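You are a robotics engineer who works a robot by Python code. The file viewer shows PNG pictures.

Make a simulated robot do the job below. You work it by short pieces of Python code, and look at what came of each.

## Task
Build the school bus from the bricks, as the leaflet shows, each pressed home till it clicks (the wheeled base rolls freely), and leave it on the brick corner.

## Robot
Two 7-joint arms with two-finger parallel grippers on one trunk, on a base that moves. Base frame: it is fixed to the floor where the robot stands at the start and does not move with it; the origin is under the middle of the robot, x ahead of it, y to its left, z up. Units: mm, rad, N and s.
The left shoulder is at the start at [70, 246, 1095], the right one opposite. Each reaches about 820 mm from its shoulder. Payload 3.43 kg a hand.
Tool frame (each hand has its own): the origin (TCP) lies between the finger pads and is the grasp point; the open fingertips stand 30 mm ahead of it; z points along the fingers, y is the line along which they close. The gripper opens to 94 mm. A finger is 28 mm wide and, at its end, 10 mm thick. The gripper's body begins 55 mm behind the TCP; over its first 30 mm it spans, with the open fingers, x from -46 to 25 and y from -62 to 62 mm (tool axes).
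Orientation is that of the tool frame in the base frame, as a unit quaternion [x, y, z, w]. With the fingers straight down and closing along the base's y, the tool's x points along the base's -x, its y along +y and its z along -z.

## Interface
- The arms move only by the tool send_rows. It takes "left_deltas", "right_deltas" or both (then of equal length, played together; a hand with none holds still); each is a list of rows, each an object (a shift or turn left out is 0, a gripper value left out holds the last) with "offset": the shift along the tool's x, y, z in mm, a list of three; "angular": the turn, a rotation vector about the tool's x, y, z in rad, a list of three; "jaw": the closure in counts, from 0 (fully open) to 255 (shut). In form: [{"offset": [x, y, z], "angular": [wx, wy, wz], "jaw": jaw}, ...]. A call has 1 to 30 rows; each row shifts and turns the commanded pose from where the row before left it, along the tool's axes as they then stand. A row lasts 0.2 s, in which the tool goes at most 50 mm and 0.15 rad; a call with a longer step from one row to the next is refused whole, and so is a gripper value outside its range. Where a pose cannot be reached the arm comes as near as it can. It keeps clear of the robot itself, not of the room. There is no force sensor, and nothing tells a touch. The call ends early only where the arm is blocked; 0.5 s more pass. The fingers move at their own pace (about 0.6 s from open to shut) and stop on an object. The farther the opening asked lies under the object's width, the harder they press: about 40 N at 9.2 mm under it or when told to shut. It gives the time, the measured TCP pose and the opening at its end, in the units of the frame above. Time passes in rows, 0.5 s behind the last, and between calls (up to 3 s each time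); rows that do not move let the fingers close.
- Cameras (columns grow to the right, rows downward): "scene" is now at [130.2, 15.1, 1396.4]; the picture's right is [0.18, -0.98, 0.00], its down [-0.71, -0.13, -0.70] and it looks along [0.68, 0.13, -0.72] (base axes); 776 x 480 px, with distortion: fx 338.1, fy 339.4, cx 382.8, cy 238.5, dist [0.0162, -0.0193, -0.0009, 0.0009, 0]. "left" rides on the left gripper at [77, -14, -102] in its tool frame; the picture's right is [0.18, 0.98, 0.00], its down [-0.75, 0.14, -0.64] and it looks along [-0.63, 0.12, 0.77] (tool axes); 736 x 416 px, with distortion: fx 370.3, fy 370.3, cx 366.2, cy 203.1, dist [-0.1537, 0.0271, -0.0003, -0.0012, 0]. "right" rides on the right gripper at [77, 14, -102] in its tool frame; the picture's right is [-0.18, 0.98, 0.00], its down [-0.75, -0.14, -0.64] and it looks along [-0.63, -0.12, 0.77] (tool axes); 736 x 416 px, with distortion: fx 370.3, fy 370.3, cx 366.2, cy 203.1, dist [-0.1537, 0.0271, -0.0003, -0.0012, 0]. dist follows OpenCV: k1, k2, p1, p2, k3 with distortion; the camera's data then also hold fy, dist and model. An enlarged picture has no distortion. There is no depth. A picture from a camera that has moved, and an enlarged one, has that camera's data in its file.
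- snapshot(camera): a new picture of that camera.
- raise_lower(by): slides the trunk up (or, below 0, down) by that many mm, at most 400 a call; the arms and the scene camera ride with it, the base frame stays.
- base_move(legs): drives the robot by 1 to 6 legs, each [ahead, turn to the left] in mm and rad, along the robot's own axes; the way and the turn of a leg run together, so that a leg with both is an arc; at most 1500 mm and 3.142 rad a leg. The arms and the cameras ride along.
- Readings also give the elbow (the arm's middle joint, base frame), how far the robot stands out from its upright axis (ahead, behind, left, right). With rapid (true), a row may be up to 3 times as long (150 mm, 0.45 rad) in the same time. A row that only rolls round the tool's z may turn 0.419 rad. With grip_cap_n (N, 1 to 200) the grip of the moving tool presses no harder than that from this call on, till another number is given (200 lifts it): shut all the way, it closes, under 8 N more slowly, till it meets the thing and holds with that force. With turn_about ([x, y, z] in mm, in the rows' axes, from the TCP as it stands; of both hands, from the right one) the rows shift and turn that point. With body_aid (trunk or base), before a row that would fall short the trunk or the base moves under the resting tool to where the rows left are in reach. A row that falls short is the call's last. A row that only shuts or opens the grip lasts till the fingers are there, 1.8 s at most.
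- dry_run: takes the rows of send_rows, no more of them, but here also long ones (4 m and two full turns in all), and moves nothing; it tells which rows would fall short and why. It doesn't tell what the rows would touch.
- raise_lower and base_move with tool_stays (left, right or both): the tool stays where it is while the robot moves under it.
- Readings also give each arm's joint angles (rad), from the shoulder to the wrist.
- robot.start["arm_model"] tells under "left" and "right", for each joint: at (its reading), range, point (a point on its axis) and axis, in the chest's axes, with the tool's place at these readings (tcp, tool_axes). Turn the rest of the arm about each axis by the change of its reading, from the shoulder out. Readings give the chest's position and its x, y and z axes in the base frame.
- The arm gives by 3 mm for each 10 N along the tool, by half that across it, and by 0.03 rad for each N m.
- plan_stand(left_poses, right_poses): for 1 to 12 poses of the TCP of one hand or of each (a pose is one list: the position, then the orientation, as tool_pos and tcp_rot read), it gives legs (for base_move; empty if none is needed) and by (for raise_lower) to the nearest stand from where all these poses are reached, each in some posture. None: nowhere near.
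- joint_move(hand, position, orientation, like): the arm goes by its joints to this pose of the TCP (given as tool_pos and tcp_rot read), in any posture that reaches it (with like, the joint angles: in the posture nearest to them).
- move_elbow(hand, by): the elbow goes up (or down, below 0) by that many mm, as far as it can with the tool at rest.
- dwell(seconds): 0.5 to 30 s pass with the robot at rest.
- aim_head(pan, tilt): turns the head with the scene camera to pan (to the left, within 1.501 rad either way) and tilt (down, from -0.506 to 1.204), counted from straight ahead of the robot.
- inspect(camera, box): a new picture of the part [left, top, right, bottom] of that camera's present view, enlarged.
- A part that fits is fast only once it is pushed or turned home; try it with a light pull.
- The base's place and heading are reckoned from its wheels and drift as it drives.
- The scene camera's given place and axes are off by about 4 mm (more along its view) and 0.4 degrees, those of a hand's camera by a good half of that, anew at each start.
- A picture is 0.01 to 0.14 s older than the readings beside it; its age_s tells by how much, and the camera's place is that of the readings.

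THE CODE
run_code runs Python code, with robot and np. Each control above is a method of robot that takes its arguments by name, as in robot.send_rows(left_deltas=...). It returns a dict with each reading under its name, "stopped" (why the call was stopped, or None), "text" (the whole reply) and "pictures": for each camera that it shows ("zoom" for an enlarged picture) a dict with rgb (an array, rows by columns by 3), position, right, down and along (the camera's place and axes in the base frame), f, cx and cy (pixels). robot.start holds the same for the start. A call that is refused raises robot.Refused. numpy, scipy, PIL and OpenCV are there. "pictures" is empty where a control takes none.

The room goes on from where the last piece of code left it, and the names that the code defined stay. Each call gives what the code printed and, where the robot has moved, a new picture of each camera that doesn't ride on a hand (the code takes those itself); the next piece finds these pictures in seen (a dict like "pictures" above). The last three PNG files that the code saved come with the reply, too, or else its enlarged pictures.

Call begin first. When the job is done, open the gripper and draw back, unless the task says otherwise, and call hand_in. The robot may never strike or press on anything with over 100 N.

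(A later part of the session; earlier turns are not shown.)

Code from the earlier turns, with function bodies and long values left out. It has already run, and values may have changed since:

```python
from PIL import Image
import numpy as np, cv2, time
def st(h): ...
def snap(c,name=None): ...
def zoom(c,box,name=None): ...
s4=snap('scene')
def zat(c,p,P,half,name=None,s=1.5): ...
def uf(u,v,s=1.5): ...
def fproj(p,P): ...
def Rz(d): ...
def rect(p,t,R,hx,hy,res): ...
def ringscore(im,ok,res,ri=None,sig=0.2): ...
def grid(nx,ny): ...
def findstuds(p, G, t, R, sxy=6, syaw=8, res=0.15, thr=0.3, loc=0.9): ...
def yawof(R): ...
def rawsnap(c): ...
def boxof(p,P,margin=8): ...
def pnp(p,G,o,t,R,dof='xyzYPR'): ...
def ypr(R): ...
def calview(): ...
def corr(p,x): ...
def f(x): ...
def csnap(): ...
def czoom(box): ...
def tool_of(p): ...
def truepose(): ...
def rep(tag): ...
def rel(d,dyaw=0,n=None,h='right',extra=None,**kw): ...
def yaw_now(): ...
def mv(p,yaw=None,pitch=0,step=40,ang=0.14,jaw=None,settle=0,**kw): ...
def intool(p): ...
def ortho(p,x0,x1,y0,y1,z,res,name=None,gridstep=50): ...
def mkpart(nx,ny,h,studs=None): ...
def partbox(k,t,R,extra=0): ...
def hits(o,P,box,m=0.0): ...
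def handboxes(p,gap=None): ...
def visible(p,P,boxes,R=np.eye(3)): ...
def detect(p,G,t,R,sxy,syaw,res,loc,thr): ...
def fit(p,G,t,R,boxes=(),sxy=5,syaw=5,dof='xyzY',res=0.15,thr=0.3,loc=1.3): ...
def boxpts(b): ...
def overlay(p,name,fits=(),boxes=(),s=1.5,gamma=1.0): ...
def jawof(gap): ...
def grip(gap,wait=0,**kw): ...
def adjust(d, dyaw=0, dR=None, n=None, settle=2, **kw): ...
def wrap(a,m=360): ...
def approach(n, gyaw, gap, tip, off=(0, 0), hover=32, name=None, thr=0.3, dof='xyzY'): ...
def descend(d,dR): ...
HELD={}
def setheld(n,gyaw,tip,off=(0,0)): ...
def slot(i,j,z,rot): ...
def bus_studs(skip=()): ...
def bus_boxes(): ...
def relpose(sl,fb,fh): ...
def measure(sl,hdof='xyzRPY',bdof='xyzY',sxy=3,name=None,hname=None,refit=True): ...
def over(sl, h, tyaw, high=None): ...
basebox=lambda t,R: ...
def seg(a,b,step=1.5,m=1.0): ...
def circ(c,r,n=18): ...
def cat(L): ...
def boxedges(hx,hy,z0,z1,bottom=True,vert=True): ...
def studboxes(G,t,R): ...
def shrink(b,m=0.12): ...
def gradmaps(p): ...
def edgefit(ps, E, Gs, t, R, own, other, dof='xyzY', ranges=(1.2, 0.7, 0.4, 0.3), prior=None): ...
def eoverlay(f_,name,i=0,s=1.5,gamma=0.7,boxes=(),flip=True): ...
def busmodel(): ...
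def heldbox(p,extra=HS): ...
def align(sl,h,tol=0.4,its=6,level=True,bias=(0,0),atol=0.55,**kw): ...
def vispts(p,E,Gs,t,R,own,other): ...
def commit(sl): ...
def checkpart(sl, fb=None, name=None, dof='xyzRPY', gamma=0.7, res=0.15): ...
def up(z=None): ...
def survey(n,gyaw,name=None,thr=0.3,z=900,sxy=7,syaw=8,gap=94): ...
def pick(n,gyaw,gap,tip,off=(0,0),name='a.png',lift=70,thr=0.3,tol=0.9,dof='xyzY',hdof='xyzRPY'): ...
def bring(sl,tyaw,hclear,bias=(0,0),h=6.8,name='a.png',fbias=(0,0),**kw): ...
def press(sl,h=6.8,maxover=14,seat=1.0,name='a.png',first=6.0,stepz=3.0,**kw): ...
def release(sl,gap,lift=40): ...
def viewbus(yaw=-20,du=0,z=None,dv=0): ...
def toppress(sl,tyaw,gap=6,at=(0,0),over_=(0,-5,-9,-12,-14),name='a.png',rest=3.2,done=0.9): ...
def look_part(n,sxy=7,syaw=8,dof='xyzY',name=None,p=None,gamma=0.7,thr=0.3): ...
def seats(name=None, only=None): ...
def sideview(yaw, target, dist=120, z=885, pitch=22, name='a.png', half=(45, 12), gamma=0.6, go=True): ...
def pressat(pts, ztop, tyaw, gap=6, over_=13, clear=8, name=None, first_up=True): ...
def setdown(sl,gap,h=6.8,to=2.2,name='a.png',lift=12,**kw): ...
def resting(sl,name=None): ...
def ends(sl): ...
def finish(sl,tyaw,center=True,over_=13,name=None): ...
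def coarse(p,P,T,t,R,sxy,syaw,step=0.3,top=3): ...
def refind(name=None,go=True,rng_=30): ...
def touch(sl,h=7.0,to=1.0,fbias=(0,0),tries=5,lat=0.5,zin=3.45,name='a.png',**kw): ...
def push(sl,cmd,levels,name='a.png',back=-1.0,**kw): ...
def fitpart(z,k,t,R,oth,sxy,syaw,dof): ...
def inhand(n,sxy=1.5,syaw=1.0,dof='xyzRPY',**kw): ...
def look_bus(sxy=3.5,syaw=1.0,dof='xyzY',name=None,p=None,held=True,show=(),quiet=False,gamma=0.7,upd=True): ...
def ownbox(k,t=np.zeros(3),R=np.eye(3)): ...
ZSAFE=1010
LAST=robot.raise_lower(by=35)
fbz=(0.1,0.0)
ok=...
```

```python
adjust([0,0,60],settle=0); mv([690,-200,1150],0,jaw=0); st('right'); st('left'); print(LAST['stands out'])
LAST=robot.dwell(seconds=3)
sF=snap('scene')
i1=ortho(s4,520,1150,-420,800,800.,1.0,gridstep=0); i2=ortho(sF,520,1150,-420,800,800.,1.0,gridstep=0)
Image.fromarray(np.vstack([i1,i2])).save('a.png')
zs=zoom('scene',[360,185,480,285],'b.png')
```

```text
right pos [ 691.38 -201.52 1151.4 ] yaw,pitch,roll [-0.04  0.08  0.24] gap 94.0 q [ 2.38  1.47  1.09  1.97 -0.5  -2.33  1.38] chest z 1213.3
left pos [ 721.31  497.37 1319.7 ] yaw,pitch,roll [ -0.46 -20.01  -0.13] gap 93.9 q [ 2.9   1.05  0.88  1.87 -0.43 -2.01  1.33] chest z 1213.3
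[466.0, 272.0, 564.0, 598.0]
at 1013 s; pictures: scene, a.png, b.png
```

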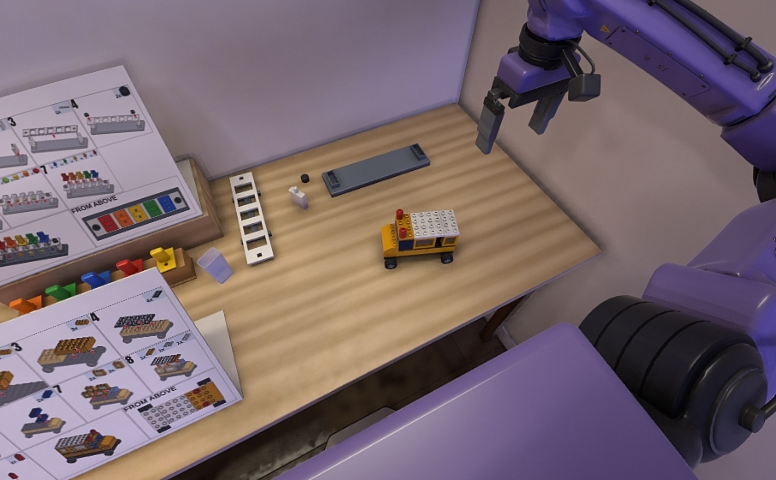

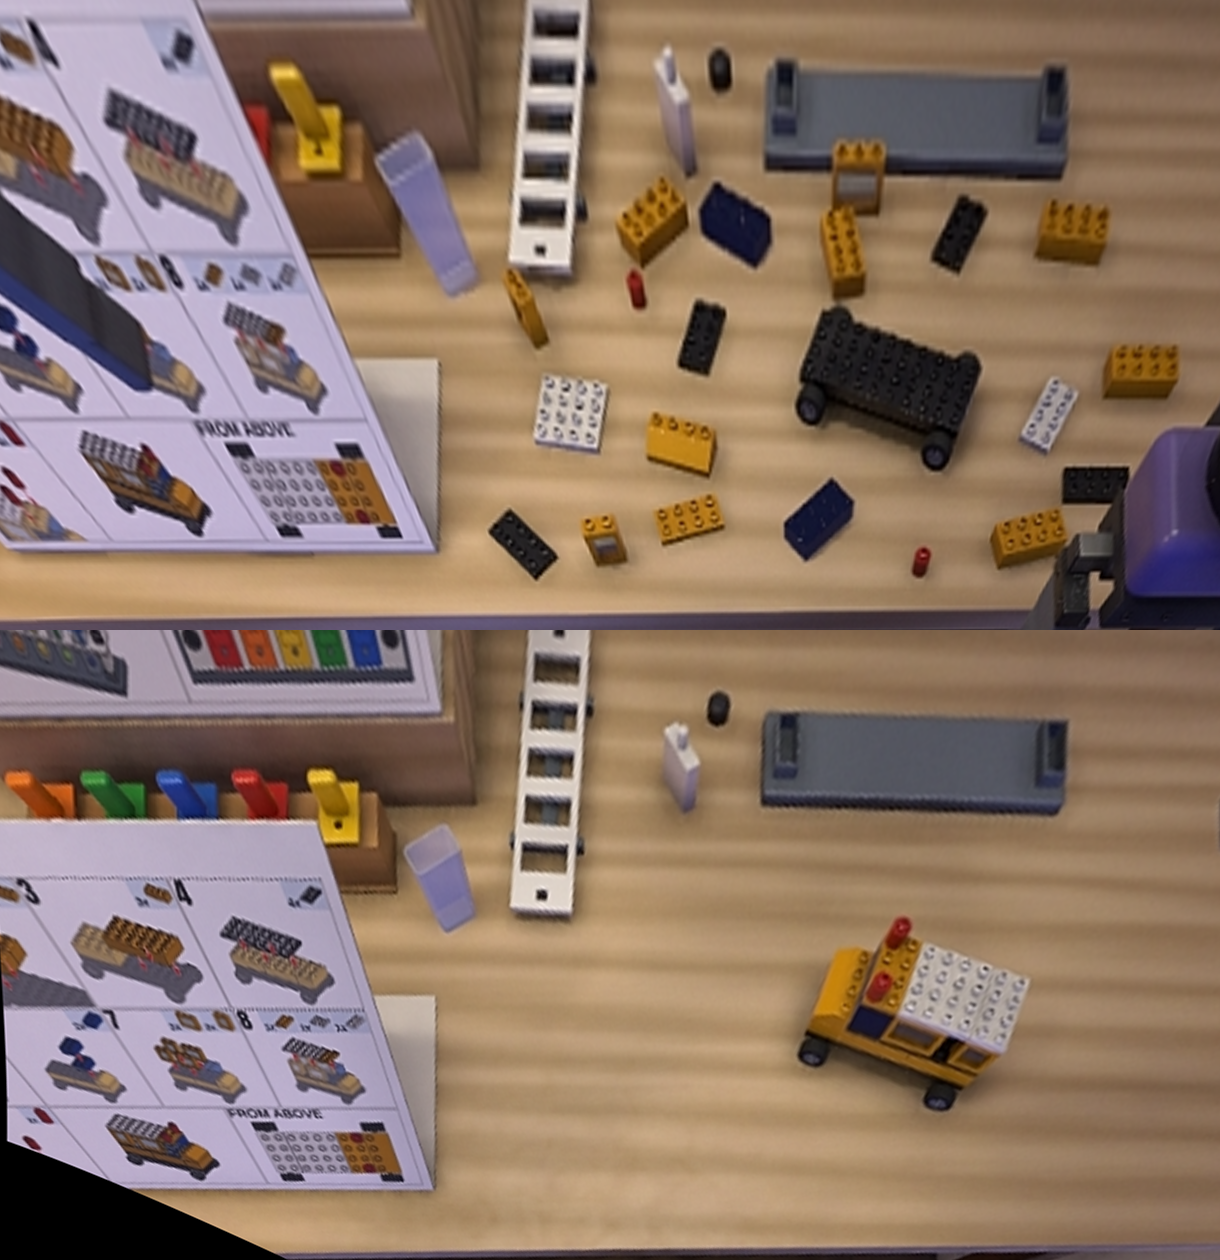

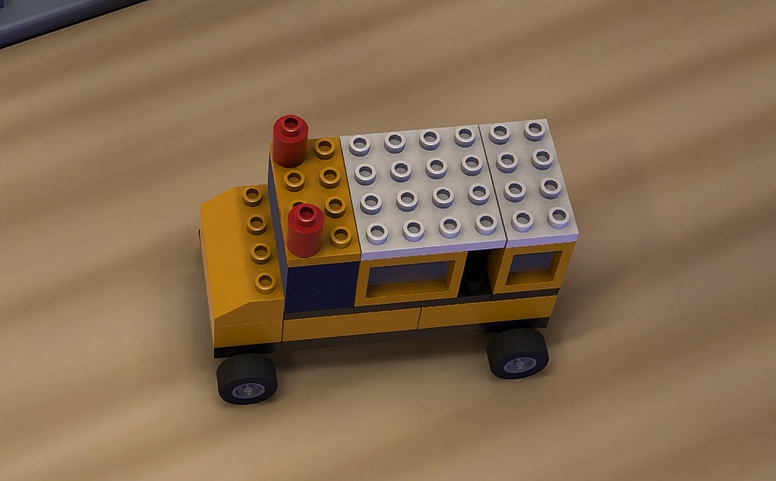

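Request:
hand_in()

```text
Handed in.
```

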